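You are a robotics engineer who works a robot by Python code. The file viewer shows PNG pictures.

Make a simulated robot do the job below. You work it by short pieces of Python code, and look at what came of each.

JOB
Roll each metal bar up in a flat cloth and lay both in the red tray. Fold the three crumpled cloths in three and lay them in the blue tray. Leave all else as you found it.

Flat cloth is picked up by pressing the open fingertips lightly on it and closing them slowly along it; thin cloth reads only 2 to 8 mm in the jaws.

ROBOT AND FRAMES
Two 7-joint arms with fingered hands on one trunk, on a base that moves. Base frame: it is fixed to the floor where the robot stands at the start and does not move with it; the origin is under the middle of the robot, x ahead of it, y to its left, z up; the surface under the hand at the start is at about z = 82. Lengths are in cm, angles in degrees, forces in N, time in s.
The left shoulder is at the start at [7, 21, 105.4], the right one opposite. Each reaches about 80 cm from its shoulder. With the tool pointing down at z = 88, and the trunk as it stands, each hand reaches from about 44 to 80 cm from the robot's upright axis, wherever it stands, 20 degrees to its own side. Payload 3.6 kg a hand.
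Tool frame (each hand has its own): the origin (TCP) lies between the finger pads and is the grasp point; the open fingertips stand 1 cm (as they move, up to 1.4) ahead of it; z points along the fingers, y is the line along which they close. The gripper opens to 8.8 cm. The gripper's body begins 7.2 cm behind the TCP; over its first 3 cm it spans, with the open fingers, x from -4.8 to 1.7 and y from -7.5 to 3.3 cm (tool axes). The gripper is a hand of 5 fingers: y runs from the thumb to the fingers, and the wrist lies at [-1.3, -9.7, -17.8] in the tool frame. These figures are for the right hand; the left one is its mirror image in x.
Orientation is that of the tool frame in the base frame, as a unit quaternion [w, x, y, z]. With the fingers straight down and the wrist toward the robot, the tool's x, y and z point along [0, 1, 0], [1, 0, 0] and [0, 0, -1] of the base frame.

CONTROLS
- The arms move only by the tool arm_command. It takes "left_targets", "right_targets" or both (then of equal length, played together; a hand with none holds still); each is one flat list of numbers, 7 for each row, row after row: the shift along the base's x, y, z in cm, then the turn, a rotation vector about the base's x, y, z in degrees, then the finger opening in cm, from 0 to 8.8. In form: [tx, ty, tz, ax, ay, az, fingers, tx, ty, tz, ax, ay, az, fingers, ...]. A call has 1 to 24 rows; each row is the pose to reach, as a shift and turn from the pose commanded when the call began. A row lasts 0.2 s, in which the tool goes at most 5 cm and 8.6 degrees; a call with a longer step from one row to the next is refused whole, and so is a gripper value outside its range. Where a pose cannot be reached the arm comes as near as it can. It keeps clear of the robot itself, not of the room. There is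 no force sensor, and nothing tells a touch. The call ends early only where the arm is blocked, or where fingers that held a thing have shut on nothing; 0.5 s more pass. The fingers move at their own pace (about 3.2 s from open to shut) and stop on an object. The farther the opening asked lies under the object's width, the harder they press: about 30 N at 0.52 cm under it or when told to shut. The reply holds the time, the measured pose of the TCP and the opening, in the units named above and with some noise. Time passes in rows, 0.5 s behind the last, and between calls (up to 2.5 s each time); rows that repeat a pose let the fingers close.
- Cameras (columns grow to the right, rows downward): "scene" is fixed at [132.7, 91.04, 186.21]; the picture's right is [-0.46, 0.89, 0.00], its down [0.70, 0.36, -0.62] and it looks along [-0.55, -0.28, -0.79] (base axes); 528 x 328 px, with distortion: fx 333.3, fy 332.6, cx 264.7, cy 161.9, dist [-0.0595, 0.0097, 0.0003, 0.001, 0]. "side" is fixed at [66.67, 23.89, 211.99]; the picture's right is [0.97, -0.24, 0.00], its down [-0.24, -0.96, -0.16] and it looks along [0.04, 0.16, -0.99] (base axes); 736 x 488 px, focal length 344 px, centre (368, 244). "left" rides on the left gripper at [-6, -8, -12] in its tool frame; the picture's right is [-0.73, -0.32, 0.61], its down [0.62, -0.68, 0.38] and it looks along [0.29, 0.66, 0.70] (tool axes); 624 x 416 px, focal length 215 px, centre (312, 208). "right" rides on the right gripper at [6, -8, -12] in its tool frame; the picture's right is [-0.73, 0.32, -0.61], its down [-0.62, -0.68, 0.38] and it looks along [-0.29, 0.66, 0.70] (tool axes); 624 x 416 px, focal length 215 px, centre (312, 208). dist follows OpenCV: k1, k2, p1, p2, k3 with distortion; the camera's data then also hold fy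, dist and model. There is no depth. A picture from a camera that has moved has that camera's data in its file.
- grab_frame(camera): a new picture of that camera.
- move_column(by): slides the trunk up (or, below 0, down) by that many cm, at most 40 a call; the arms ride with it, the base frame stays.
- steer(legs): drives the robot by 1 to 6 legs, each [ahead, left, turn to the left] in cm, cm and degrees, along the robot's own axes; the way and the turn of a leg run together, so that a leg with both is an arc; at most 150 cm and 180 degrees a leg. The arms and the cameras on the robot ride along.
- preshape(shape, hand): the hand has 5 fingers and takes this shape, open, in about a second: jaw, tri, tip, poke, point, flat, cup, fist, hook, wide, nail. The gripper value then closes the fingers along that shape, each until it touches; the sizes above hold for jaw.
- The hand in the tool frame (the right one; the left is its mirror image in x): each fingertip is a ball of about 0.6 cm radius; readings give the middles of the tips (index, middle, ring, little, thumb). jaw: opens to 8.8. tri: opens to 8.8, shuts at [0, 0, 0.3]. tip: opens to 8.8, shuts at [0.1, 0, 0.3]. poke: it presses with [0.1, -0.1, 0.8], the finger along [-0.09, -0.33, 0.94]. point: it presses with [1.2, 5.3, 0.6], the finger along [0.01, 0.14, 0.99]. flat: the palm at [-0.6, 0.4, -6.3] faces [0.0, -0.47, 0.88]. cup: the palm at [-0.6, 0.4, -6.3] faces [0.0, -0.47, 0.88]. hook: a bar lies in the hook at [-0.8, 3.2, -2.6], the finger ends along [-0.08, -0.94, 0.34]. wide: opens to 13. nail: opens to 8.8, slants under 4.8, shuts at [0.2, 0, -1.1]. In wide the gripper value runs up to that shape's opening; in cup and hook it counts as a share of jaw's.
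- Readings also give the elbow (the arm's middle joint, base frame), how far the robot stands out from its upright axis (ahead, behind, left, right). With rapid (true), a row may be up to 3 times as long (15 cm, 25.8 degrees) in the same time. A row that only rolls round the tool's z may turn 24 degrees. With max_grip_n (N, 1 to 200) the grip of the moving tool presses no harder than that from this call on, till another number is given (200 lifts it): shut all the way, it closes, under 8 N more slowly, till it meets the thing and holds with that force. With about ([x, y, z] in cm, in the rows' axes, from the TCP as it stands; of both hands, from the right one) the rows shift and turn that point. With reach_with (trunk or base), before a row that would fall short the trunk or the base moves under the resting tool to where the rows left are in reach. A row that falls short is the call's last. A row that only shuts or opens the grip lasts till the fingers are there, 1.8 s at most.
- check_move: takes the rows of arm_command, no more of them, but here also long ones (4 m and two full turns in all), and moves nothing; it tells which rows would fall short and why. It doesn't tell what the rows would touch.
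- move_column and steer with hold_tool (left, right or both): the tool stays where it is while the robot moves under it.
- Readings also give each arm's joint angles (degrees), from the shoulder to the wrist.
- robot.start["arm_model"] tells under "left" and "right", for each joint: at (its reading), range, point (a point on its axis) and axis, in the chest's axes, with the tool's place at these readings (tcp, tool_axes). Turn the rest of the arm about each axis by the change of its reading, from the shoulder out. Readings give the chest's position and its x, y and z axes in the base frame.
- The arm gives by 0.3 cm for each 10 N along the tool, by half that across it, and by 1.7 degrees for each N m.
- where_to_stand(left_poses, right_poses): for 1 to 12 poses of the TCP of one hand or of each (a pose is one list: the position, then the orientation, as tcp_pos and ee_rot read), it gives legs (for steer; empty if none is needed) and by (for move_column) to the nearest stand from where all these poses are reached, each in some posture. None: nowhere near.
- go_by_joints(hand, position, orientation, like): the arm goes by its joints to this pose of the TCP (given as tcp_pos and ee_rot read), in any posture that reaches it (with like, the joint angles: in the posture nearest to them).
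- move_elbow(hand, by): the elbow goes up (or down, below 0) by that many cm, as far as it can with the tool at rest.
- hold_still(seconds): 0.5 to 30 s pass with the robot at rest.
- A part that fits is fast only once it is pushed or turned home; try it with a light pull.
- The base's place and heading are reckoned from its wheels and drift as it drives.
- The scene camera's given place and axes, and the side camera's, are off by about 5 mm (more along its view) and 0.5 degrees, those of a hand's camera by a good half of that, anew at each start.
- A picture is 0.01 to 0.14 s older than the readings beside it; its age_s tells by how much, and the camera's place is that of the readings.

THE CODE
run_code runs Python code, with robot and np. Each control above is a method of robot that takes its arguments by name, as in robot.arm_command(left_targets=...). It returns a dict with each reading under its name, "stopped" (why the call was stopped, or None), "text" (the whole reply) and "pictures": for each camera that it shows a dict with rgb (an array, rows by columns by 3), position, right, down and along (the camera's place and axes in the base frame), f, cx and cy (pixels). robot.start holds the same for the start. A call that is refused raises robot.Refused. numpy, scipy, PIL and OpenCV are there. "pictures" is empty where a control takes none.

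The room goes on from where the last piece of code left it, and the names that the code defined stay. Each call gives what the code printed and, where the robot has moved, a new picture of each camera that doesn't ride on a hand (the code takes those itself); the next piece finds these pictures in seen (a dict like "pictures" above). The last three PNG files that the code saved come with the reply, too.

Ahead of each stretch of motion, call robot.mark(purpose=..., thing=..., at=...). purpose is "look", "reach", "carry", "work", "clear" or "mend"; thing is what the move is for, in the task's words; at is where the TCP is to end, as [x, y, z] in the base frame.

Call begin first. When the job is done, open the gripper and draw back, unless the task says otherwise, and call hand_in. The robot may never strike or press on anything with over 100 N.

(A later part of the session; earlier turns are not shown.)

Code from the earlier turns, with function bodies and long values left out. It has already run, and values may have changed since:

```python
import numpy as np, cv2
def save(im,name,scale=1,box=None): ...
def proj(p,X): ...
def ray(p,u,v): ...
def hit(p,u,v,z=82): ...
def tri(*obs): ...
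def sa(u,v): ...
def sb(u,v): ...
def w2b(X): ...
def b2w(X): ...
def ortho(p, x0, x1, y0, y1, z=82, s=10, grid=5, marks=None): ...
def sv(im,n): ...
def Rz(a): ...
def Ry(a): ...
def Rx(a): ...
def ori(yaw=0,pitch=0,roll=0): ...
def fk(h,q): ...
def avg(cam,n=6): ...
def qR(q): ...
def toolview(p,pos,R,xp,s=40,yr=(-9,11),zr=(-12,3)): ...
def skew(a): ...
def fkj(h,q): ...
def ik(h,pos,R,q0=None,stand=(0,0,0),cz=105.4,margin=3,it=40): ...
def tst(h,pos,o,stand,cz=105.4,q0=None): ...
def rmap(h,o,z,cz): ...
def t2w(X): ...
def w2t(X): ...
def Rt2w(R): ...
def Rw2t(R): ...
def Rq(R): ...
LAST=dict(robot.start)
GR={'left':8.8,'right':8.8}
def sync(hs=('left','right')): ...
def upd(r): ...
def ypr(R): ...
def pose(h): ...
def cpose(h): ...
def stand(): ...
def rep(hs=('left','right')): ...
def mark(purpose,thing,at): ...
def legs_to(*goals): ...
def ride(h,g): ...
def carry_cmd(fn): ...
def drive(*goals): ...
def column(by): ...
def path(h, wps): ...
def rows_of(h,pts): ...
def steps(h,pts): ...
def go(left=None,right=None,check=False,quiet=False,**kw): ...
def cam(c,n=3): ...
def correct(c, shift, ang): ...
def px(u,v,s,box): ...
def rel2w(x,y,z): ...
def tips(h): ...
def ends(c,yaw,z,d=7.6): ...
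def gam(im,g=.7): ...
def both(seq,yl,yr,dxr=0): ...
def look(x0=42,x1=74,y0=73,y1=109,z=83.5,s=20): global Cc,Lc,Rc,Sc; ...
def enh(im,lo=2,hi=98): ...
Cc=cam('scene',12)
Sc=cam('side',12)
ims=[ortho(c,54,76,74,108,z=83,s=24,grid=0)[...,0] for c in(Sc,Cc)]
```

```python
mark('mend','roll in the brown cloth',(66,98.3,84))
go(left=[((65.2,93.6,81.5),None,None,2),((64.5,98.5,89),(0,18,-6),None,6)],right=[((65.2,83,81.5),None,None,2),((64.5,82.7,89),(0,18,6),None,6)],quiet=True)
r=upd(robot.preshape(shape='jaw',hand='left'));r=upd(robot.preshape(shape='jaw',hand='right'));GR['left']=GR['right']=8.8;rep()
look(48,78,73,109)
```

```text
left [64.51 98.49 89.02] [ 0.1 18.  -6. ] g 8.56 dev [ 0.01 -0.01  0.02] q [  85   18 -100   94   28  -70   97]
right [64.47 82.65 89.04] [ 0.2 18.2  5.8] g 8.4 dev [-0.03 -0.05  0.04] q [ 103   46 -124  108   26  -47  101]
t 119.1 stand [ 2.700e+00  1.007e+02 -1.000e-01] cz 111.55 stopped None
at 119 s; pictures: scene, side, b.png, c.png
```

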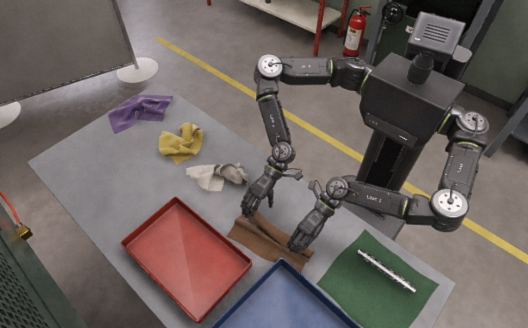

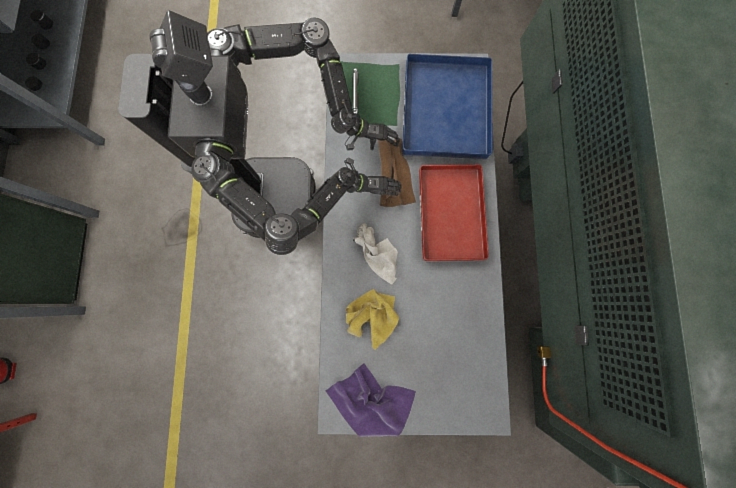

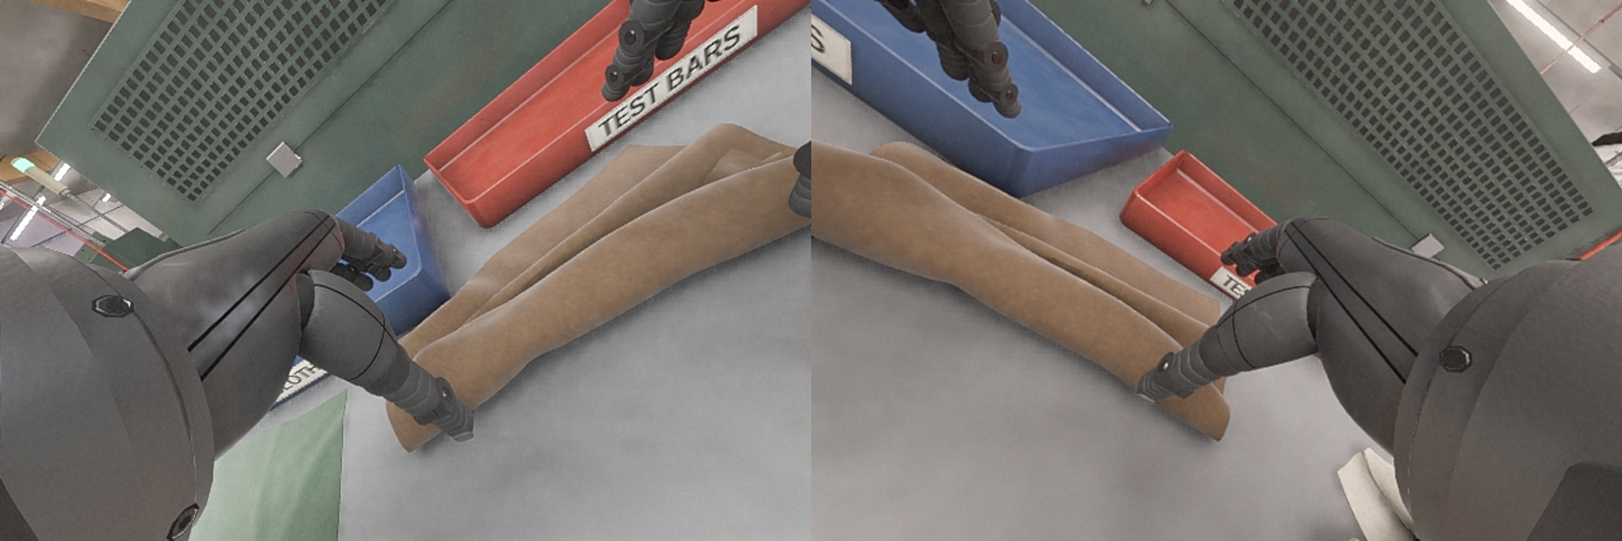

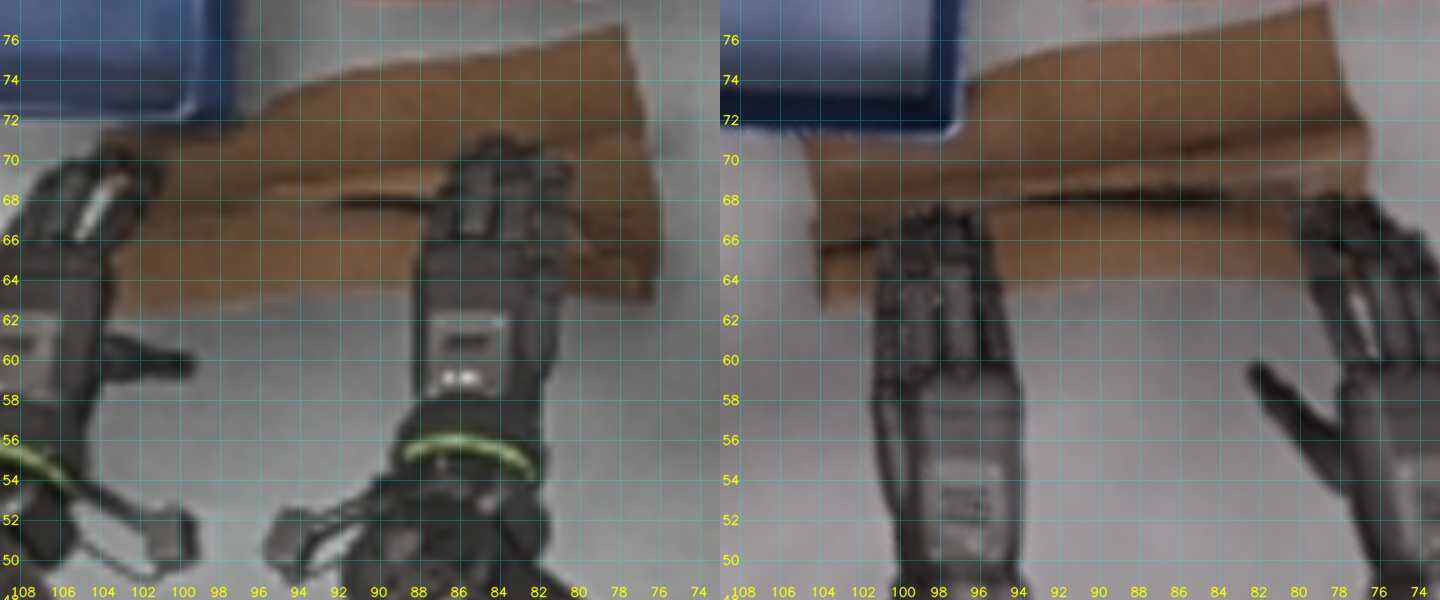

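```python
def two(seq,yc,d=7.3,rl=7,dxl=0,dxr=0):
    return dict(left=[((x+dxl,yc+d,z),(0,p,-rl),g,n) for x,z,p,g,n in seq],right=[((x+dxr,yc-d,z),(0,p,rl),g,n) for x,z,p,g,n in seq])
a=two([(65.2,87,20,4.4,8),(65.3,83.7,20,4.0,4)],90.6,dxl=-0.3,dxr=0.1)
go(**a)
Rc=cam('right');Lc=cam('left');im1=np.hstack([Lc['rgb'],Rc['rgb']])
go(left=[(None,None,0,2)],right=[(None,None,0,2)],max_grip_n=20)
Rc=cam('right');Lc=cam('left');sv(gam(np.vstack([im1,np.hstack([Lc['rgb'],Rc['rgb']])])),'a.png');print(tips('left').round(1),tips('right').round(1))
```

```text
left [65.   97.88 83.88] [-0.1 19.7 -7.1] g 3.94 dev [-0.   -0.02  0.18] q [  79   16 -102   89   19  -66  102]
right [65.28 83.25 83.87] [-0.1 19.6  6.9] g 3.94 dev [-0.12 -0.05  0.17] q [  94   44 -122  102   16  -46  109]
t 122.2 stand [ 2.700e+00  1.007e+02 -1.000e-01] cz 111.56 stopped None
left [65.   97.91 83.8 ] [-0.1 19.8 -7. ] g 1.69 dev [0.   0.01 0.1 ] q [  79   16 -102   89   19  -66  102]
right [65.28 83.26 83.92] [ 0.2 20.   6.8] g 1.61 dev [-0.12 -0.04  0.22] q [  94   44 -122  102   15  -46  109]
t 124.0 stand [ 2.700e+00  1.007e+02 -1.000e-01] cz 111.56 stopped None
[[ 66.6  97.4  84. ]
 [ 66.7  98.8  83.9]
 [ 65.8 100.2  83.7]
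 [ 65.6 101.6  84.7]
 [ 63.4  97.8  83. ]] [[66.6 83.7 84.1]
 [66.9 82.2 83.9]
 [66.7 81.  84. ]
 [65.8 79.5 84.7]
 [63.6 83.4 83. ]]
at 125 s; pictures: scene, side, a.png
```

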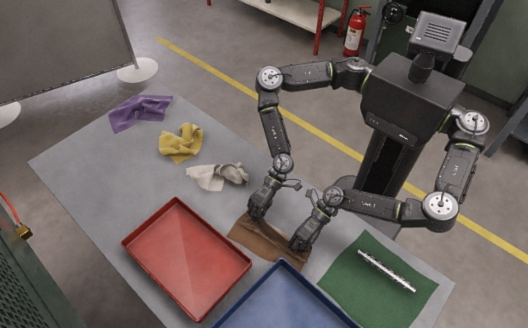

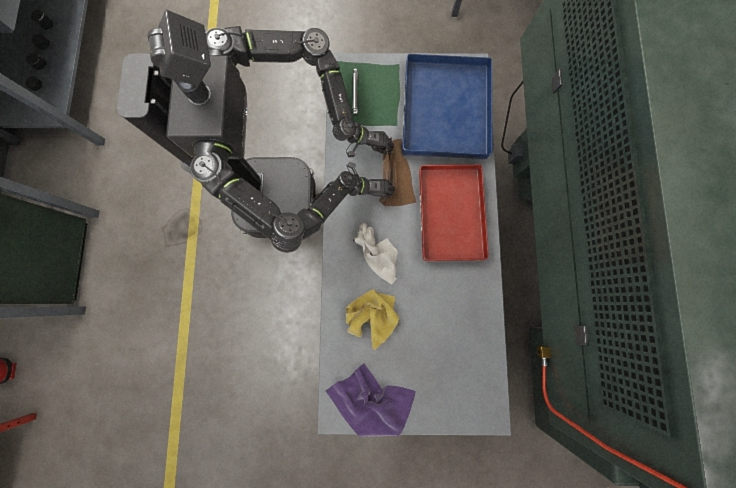

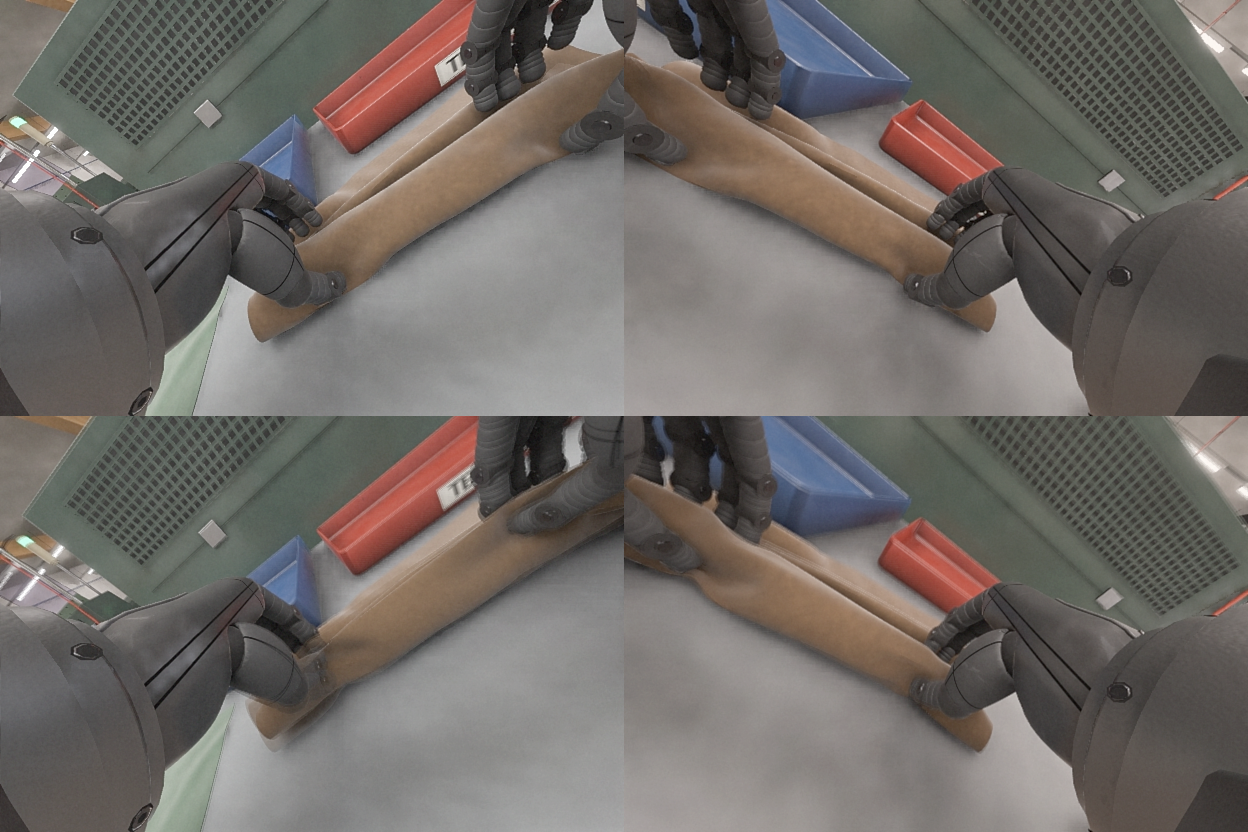

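```python
r=upd(robot.hold_still(seconds=0.5));rep();print(tips('left').round(1),tips('right').round(1))
look(48,78,73,109)
```

```text
left [65.06 97.86 84.26] [-0.2 20.2 -7.1] g 0.64 dev [ 0.06 -0.04  0.56] q [  80   16 -102   89   19  -66  102]
right [65.32 83.35 83.97] [ 0.1 20.1  6.9] g 0.08 dev [-0.08  0.05  0.27] q [  94   44 -122  102   15  -46  109]
t 128.4 stand [ 2.700e+00  1.007e+02 -1.000e-01] cz 111.55 stopped None
[[ 66.5  97.3  84.4]
 [ 65.9  98.8  84.1]
 [ 65.3 100.1  83.9]
 [ 65.2 101.5  84.9]
 [ 65.4  97.7  84.9]] [[66.4 84.4 83.9]
 [65.8 82.5 83.7]
 [65.7 81.1 83.9]
 [65.1 79.7 84.5]
 [65.7 83.5 84.4]]
at 130 s; pictures: scene, side, b.png, c.png
```

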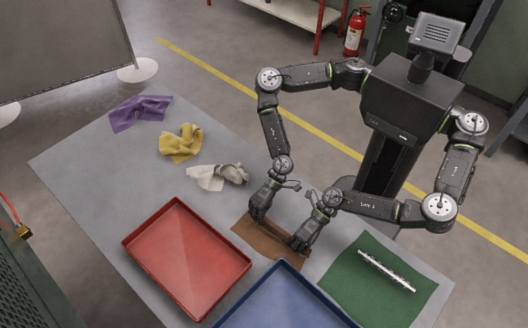

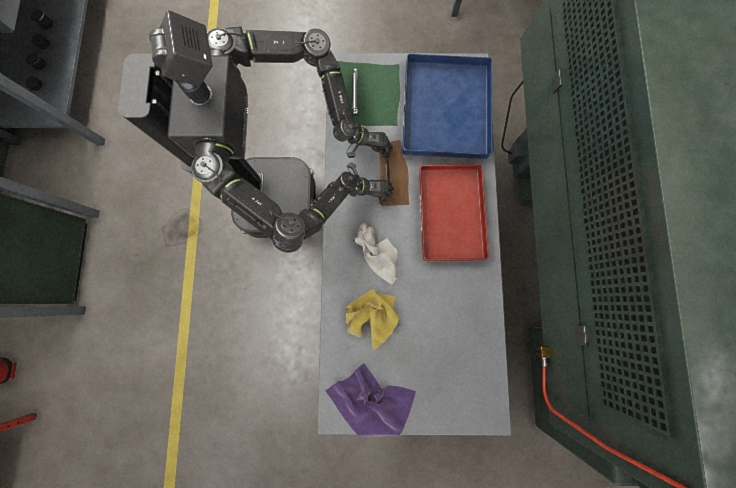

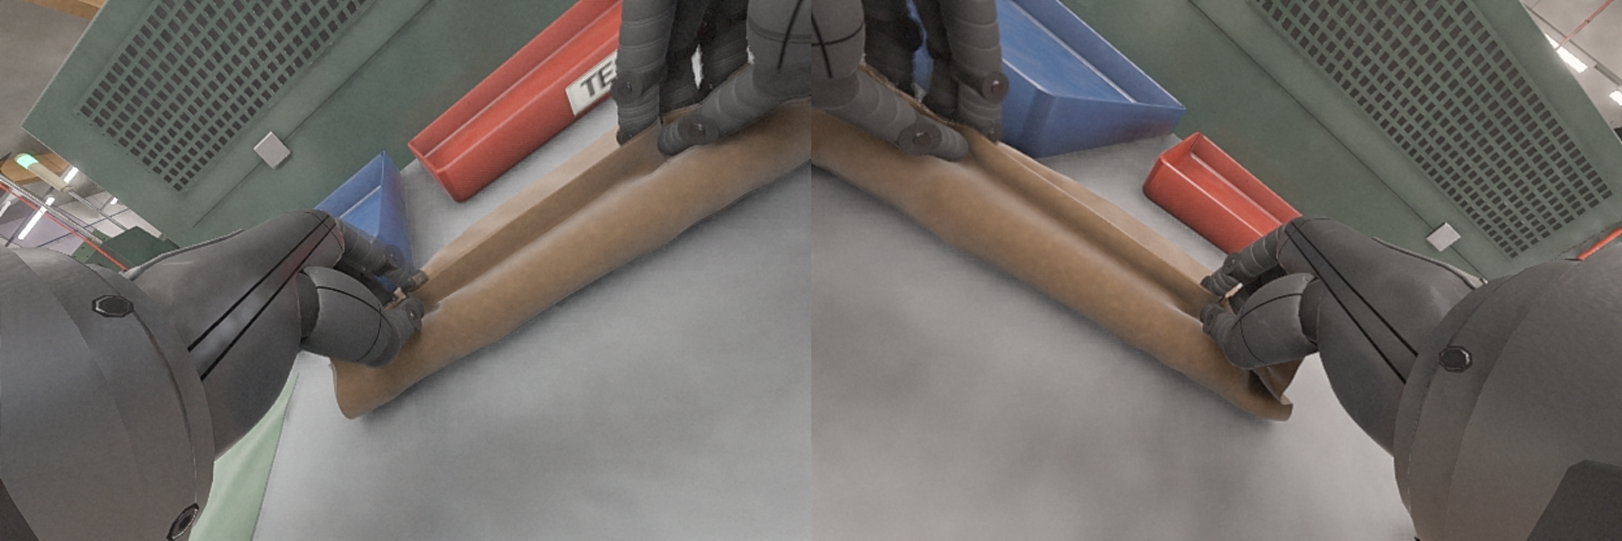

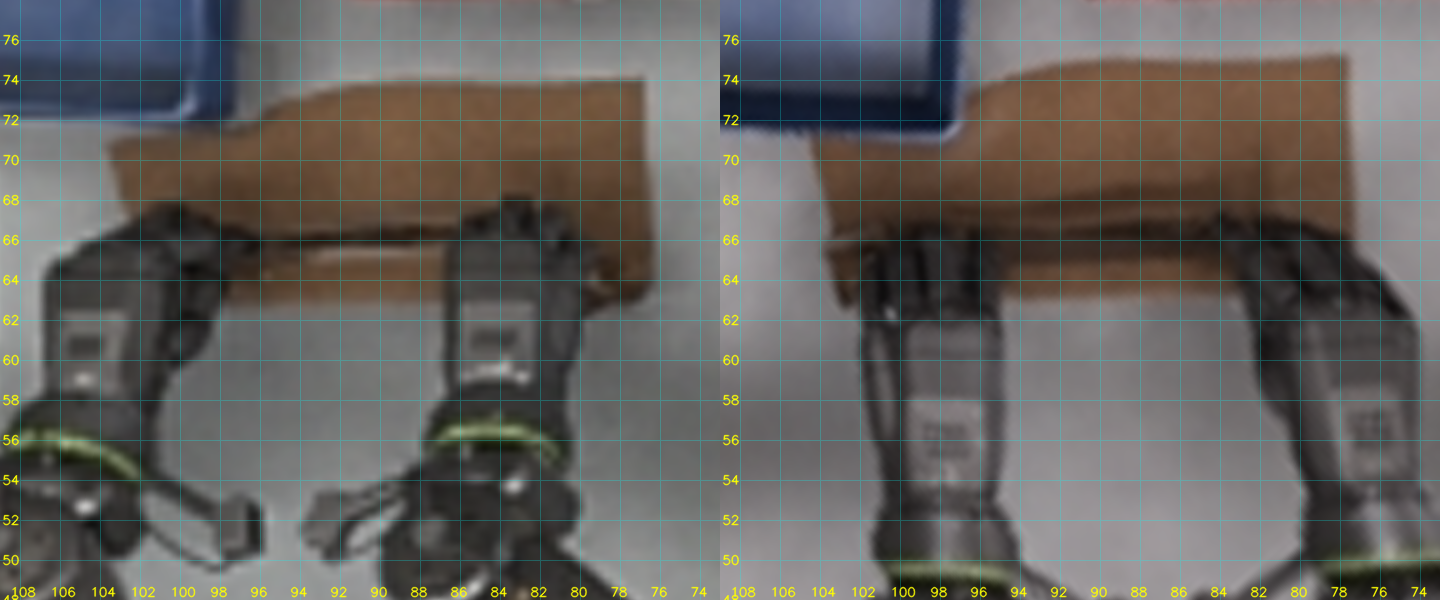

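```python
a=two([(65.5,84.8,20,1.6,4),(65.0,88.5,4,4.2,6)],90.6,dxl=-0.3,dxr=0.1)
go(**a)
look(52,78,73,109)
sv(np.hstack([ortho(c,56,78,73,109,z=83.5,s=20,grid=2) for c in(Lc,Rc)]),'a.png')
```

```text
left [64.74 97.85 88.51] [-0.1  4.1 -7. ] g 4.12 dev [ 0.04 -0.05  0.01] q [ 87  16 -97  84  48 -65  84]
right [65.04 83.24 88.55] [0.  4.2 7. ] g 4.07 dev [-0.06 -0.06  0.05] q [ 106   42 -124   98   57  -41   80]
t 132.6 stand [ 2.700e+00  1.007e+02 -1.000e-01] cz 111.55 stopped None
at 133 s; pictures: scene, side, b.png, c.png, a.png
```

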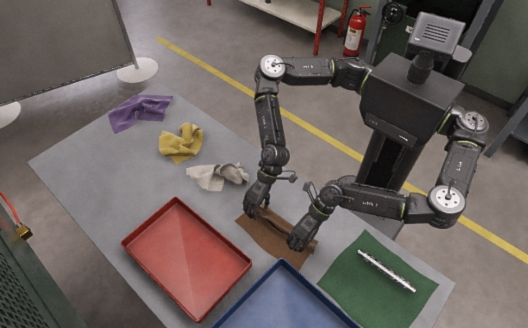

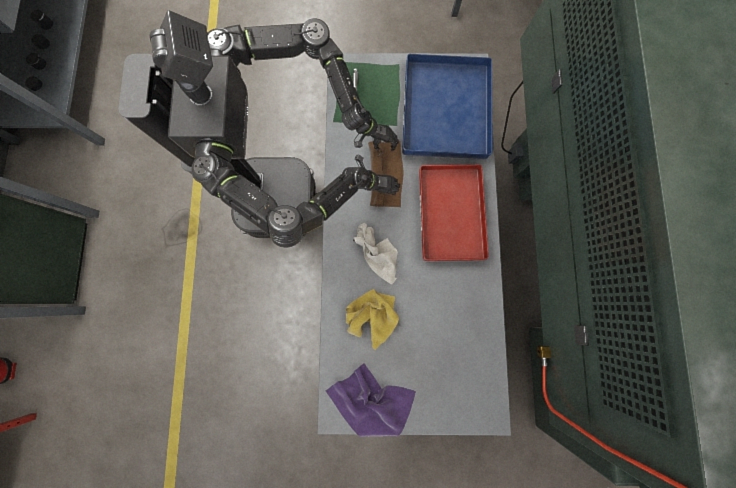

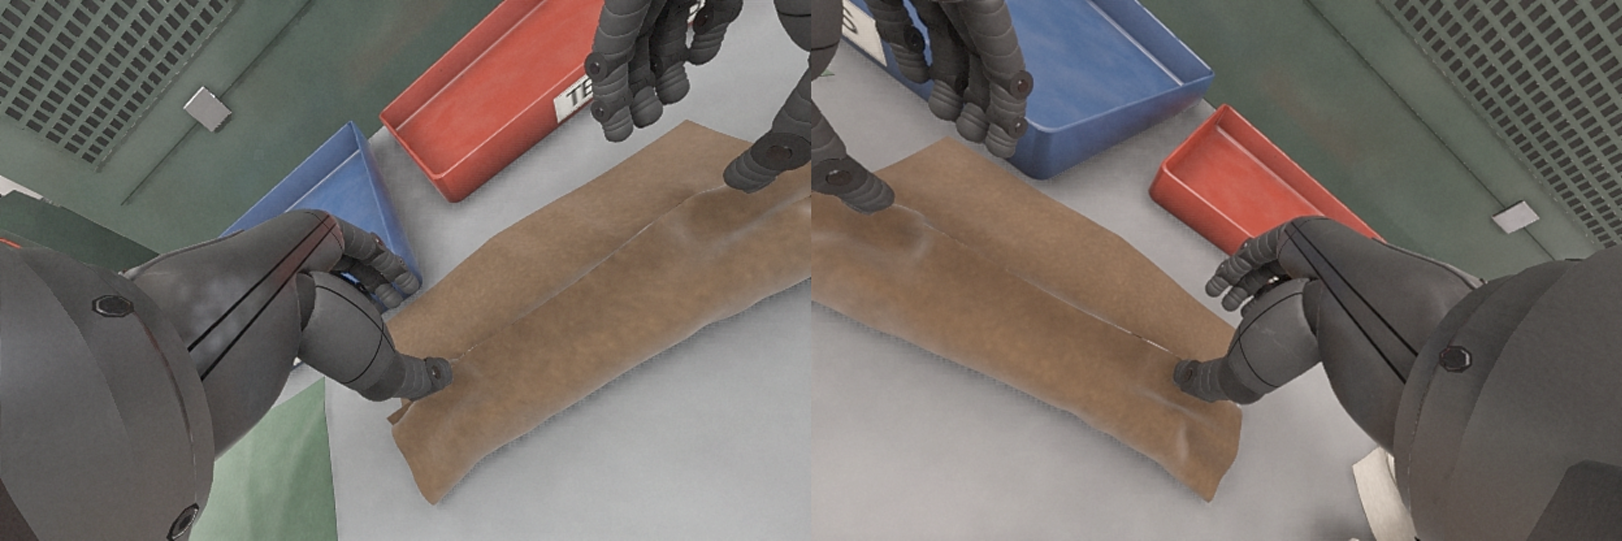

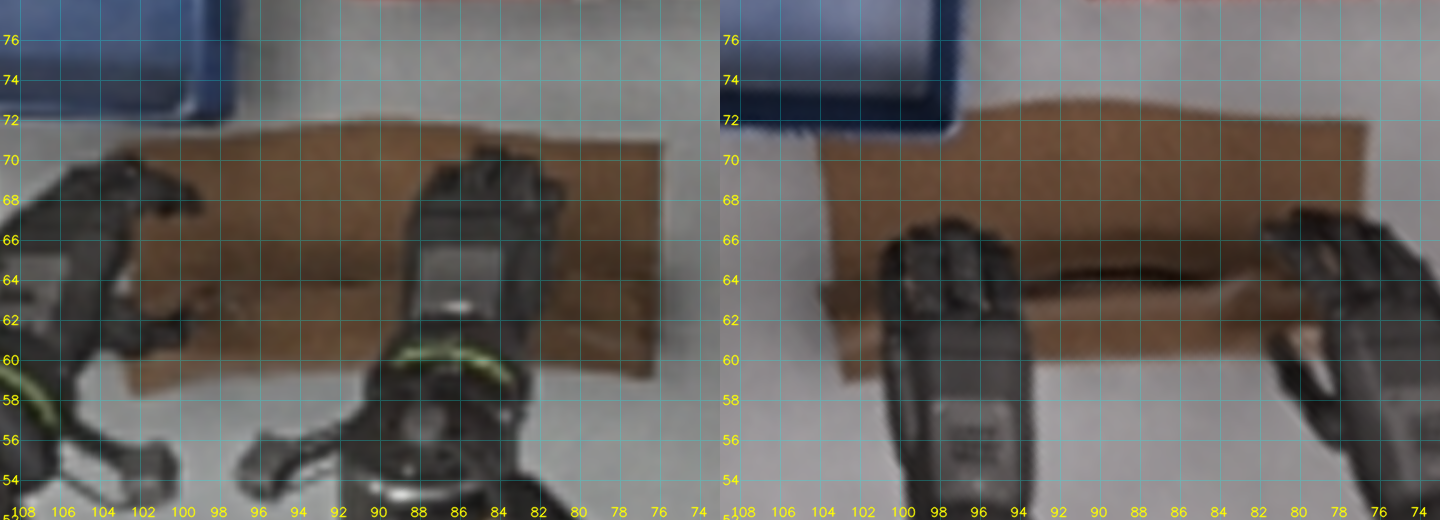

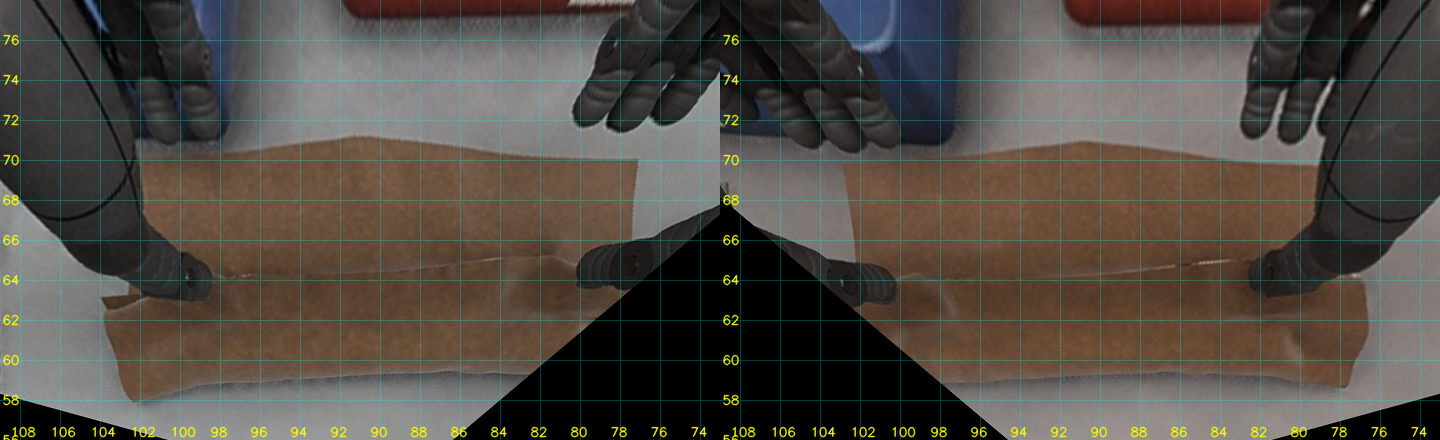

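```python
mark('mend','roll in the brown cloth',(54.2,97.9,83.4))
a=two([(60.9,86.3,2,4.4,4),(60.7,83.35,1,4.4,4)],90.6,dxl=-0.2,dxr=0.1)
go(**a,max_grip_n=10);print(tips('left').round(1),tips('right').round(1))
look(46,78,73,109)
```

```text
left [60.58 97.91 83.4 ] [ 0.2  1.1 -7. ] g 4.35 dev [0.08 0.01 0.05] q [  82   17 -100   90   44  -66   90]
right [60.69 83.3  83.37] [0.2 1.1 6.9] g 4.35 dev [-0.11  0.    0.02] q [ 100   44 -124  104   48  -43   87]
t 134.9 stand [ 2.700e+00  1.007e+02 -1.000e-01] cz 111.83 stopped None
[[ 63.4  97.4  83.2]
 [ 63.3  98.8  83. ]
 [ 63.4 100.2  83.1]
 [ 63.5 101.6  84. ]
 [ 57.7  97.8  83.2]] [[63.5 83.8 83.2]
 [63.5 82.4 83. ]
 [63.5 81.  83.1]
 [63.7 79.6 84. ]
 [57.9 83.3 83.1]]
at 135 s; pictures: scene, side, b.png, c.png
```

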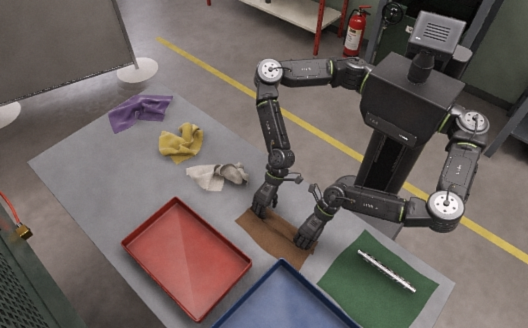

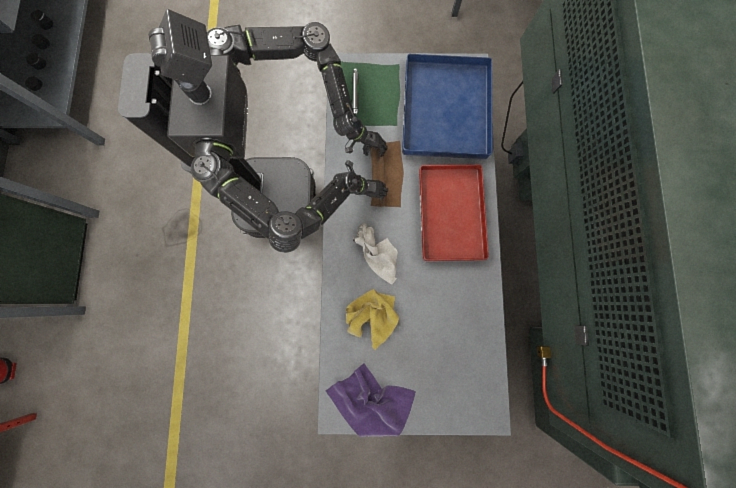

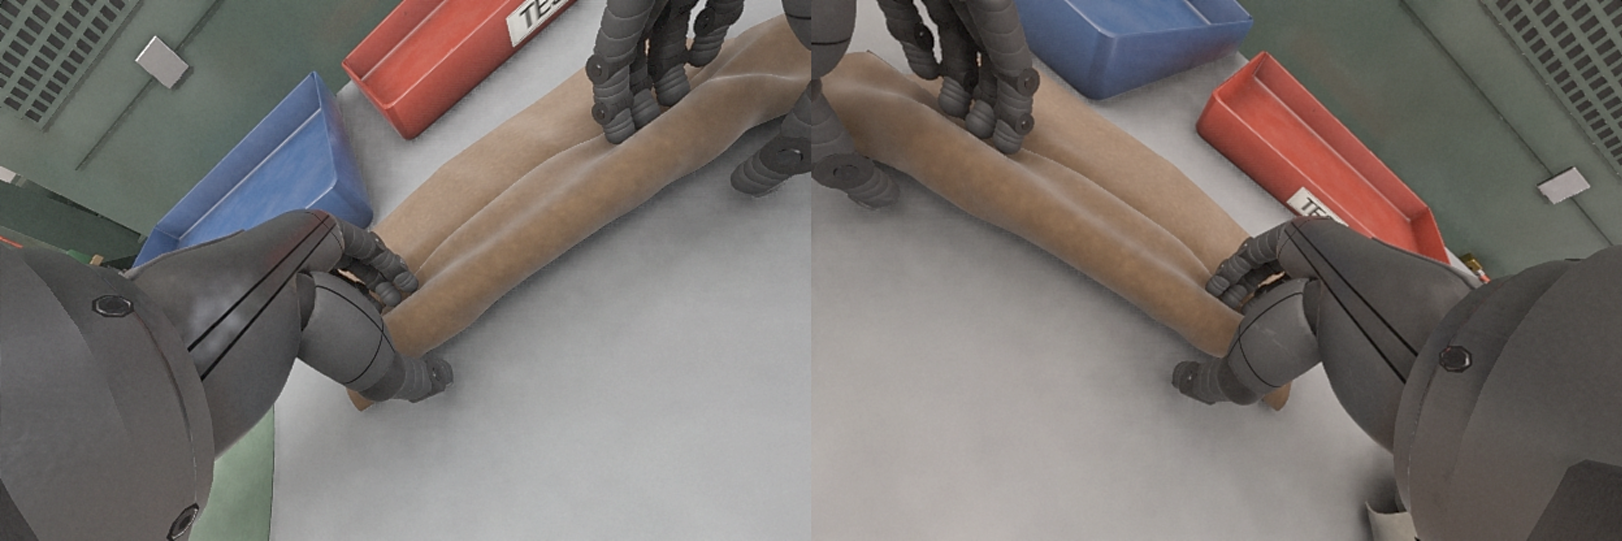

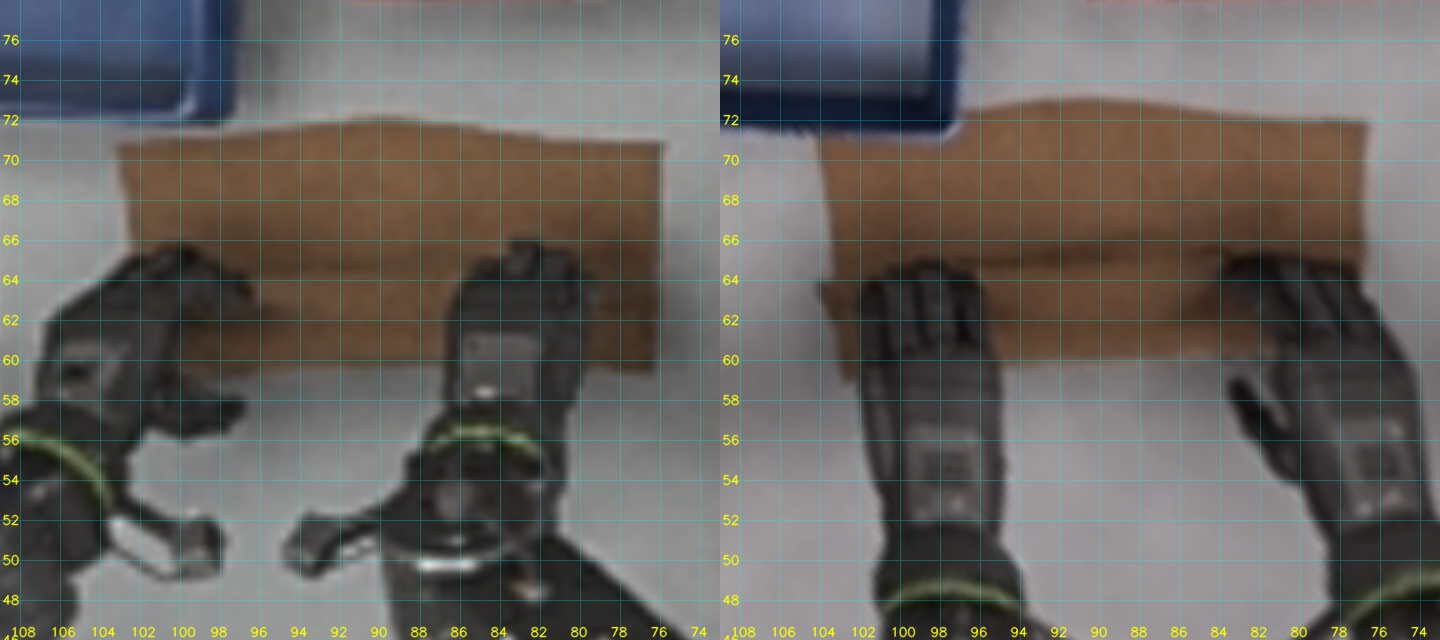

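```python
go(**two([(60.8,83.35,1,2.7,4),(54.6,83.35,1,2.7,9),(54.6,83.35,1,2.7,1)],90.6))
go(**two([(54.7,83.6,1,3.8,3),(54.5,87.5,6,4.0,4)],90.6),quiet=True)
look(44,74,73,109)
sv(np.hstack([ortho(c,48,72,73,109,z=83.5,s=20,grid=2) for c in(Lc,Rc)]),'a.png')
```

```text
left [54.64 97.91 83.42] [ 0.2  0.9 -7. ] g 2.28 dev [0.04 0.01 0.07] q [  85   20 -104  105   41  -72  101]
right [54.57 83.24 83.39] [0.2 1.1 6.9] g 2.4 dev [-0.03 -0.06  0.04] q [ 102   51 -126  118   40  -50   94]
t 139.1 stand [ 2.700e+00  1.007e+02 -1.000e-01] cz 111.61 stopped None
at 142 s; pictures: scene, side, b.png, c.png, a.png
```

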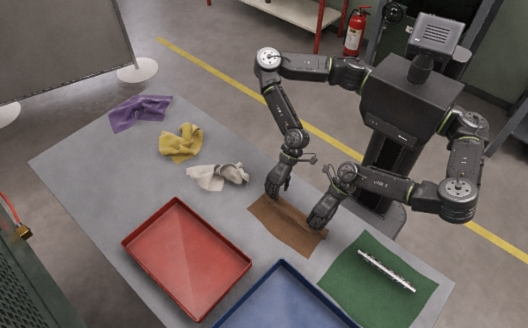

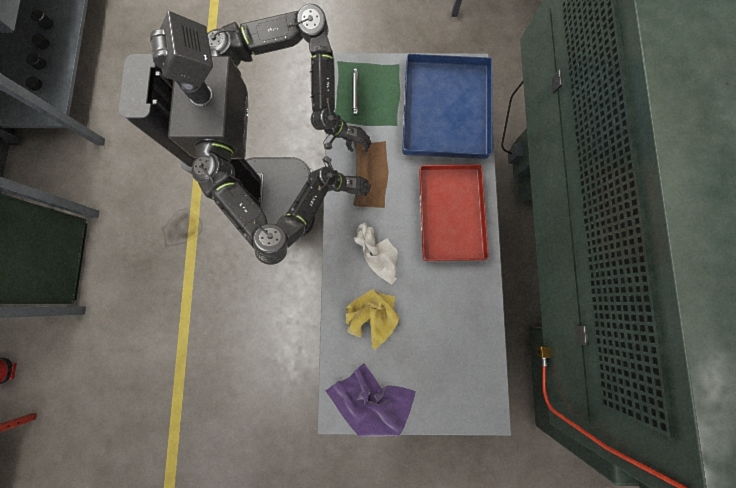

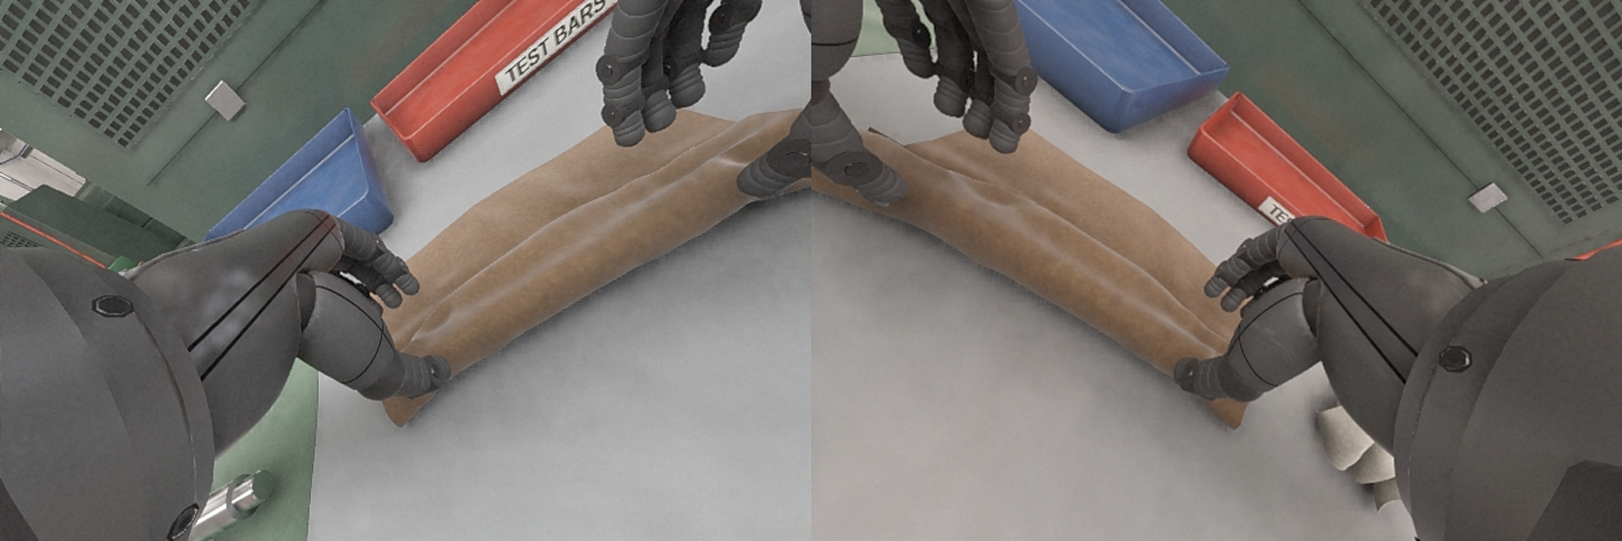

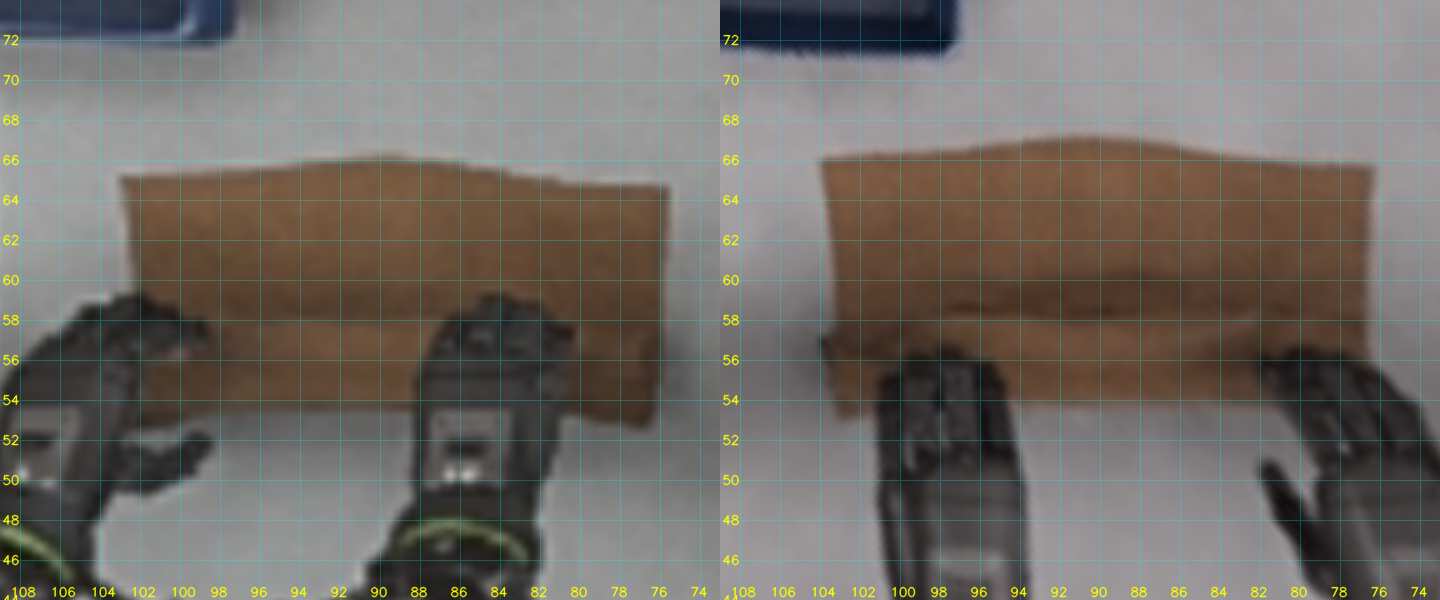

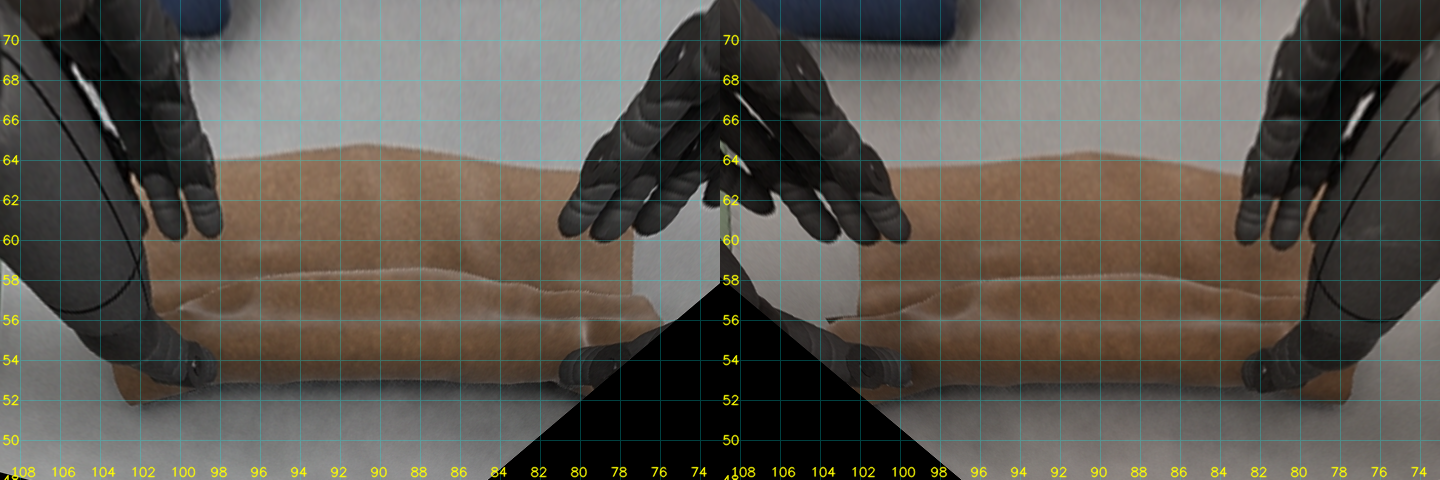

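```python
def fpose(cx,a,al,press=.3,zc=83.45,D=4.45):
    t=np.radians(al);u=np.array([np.cos(t),-np.sin(t)]);n=np.array([np.sin(t),np.cos(t)])
    return np.array([cx,zc])-a*u-(D+press)*n
def flat2(seq,yc,d=5.4,yaw=22,rl=3,dxl=0,dxr=0):
    # seq: (cx,a,tilt,press,n[,zc,D])
    L=[];R=[]
    for s in seq:
        x,z=fpose(s[0],s[1],s[2],s[3],*s[5:])
        L.append(((x+dxl,yc+d,z),Ry(s[2])@ori(-yaw,32,-rl),None,s[4]));R.append(((x+dxr,yc-d,z),Ry(s[2])@ori(yaw,32,rl),None,s[4]))
    return dict(left=L,right=R)
for yaw in (20,28):
    r=go(**flat2([(54.7,-2.6,12,-7,6),(54.7,-2.6,12,.3,4),(47.2,4.9,12,.3,10)],90,yaw=yaw),check=True)
print(fpose(54.7,-2.6,12),fpose(47.2,4.9,12))
```

```text
left rows 20 max step 2.4 cm 3.7 deg
right rows 20 max step 2.4 cm 3.7 deg
every row is in reach
left fingertips at the last pose, as now bent (base frame): [[65.6, 82.4, 80.5], [66.5, 83.6, 80.3], [67.2, 84.8, 80.4], [67.8, 86.1, 81.3], [61.7, 85.3, 78.6]]
right fingertips at the last pose, as now bent (base frame): [[63.8, 74.3, 80.4], [63.8, 72.9, 80.3], [63.9, 71.5, 80.5], [63.8, 70.0, 81.3], [58.8, 73.5, 78.7]]
left rows 20 max step 2.4 cm 4.8 deg
right rows 20 max step 2.4 cm 4.8 deg
every row is in reach
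left fingertips at the last pose, as now bent (base frame): [[65.4, 82.2, 80.5], [66.4, 83.2, 80.3], [67.2, 84.4, 80.4], [68.0, 85.6, 81.2], [61.9, 85.5, 78.6]]
right fingertips at the last pose, as now bent (base frame): [[63.6, 74.6, 80.5], [63.8, 73.2, 80.3], [64.1, 71.8, 80.4], [64.3, 70.4, 81.2], [58.8, 73.2, 78.7]]
[56.25560323 78.2632285 ] [41.41949623 79.82256618]
at 142 s; pictures: scene, side
```

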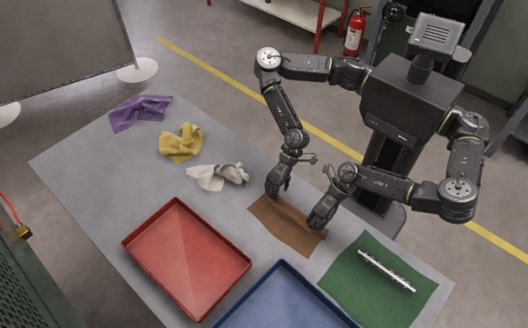

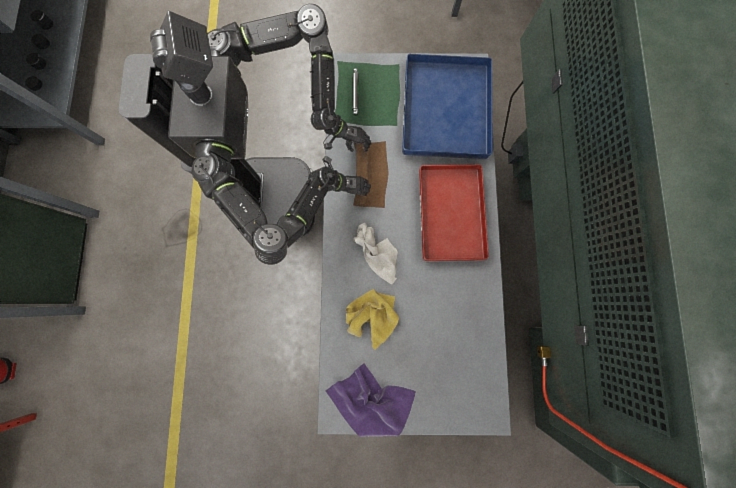

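```python
def shape(s,hs=('left','right'),g=8.8):
    for h in hs: upd(robot.preshape(shape=s,hand=h));GR[h]=g
shape('flat',g=8.0)
mark('mend','roll in the brown cloth',(56.3,95.4,78.4))
go(**flat2([(54.7,-2.4,12,-2.5,6),(54.7,-2.4,12,0,4)],90,yaw=20),max_grip_n=200)
print(LAST['left_fingertips'],LAST['right_fingertips'])
look(44,74,73,109)
```

```text
left [56.05 95.33 79.01] [-19.   20.8  -7.1] g 0.0 dev [-0.08 -0.07  0.41] q [  82   18 -118  102    6  -57  113]
right [56.   84.56 79.  ] [18.9 20.4  7. ] g 0.0 dev [-0.12 -0.04  0.4 ] q [  81   56 -118  114   -6  -35  105]
t 146.7 stand [ 2.700e+00  1.007e+02 -1.000e-01] cz 111.69 stopped None
[[-1.02, 7.81, -1.74], [0.94, 8.85, -1.61], [2.7, 8.2, -2.02], [4.56, 6.31, -3.09], [-3.42, 4.8, -4.07]] [[0.99, 8.08, -2.07], [-0.84, 8.98, -1.84], [-2.77, 8.2, -1.95], [-4.64, 6.45, -3.07], [3.53, 4.78, -4.05]]
at 147 s; pictures: scene, side, b.png, c.png
```

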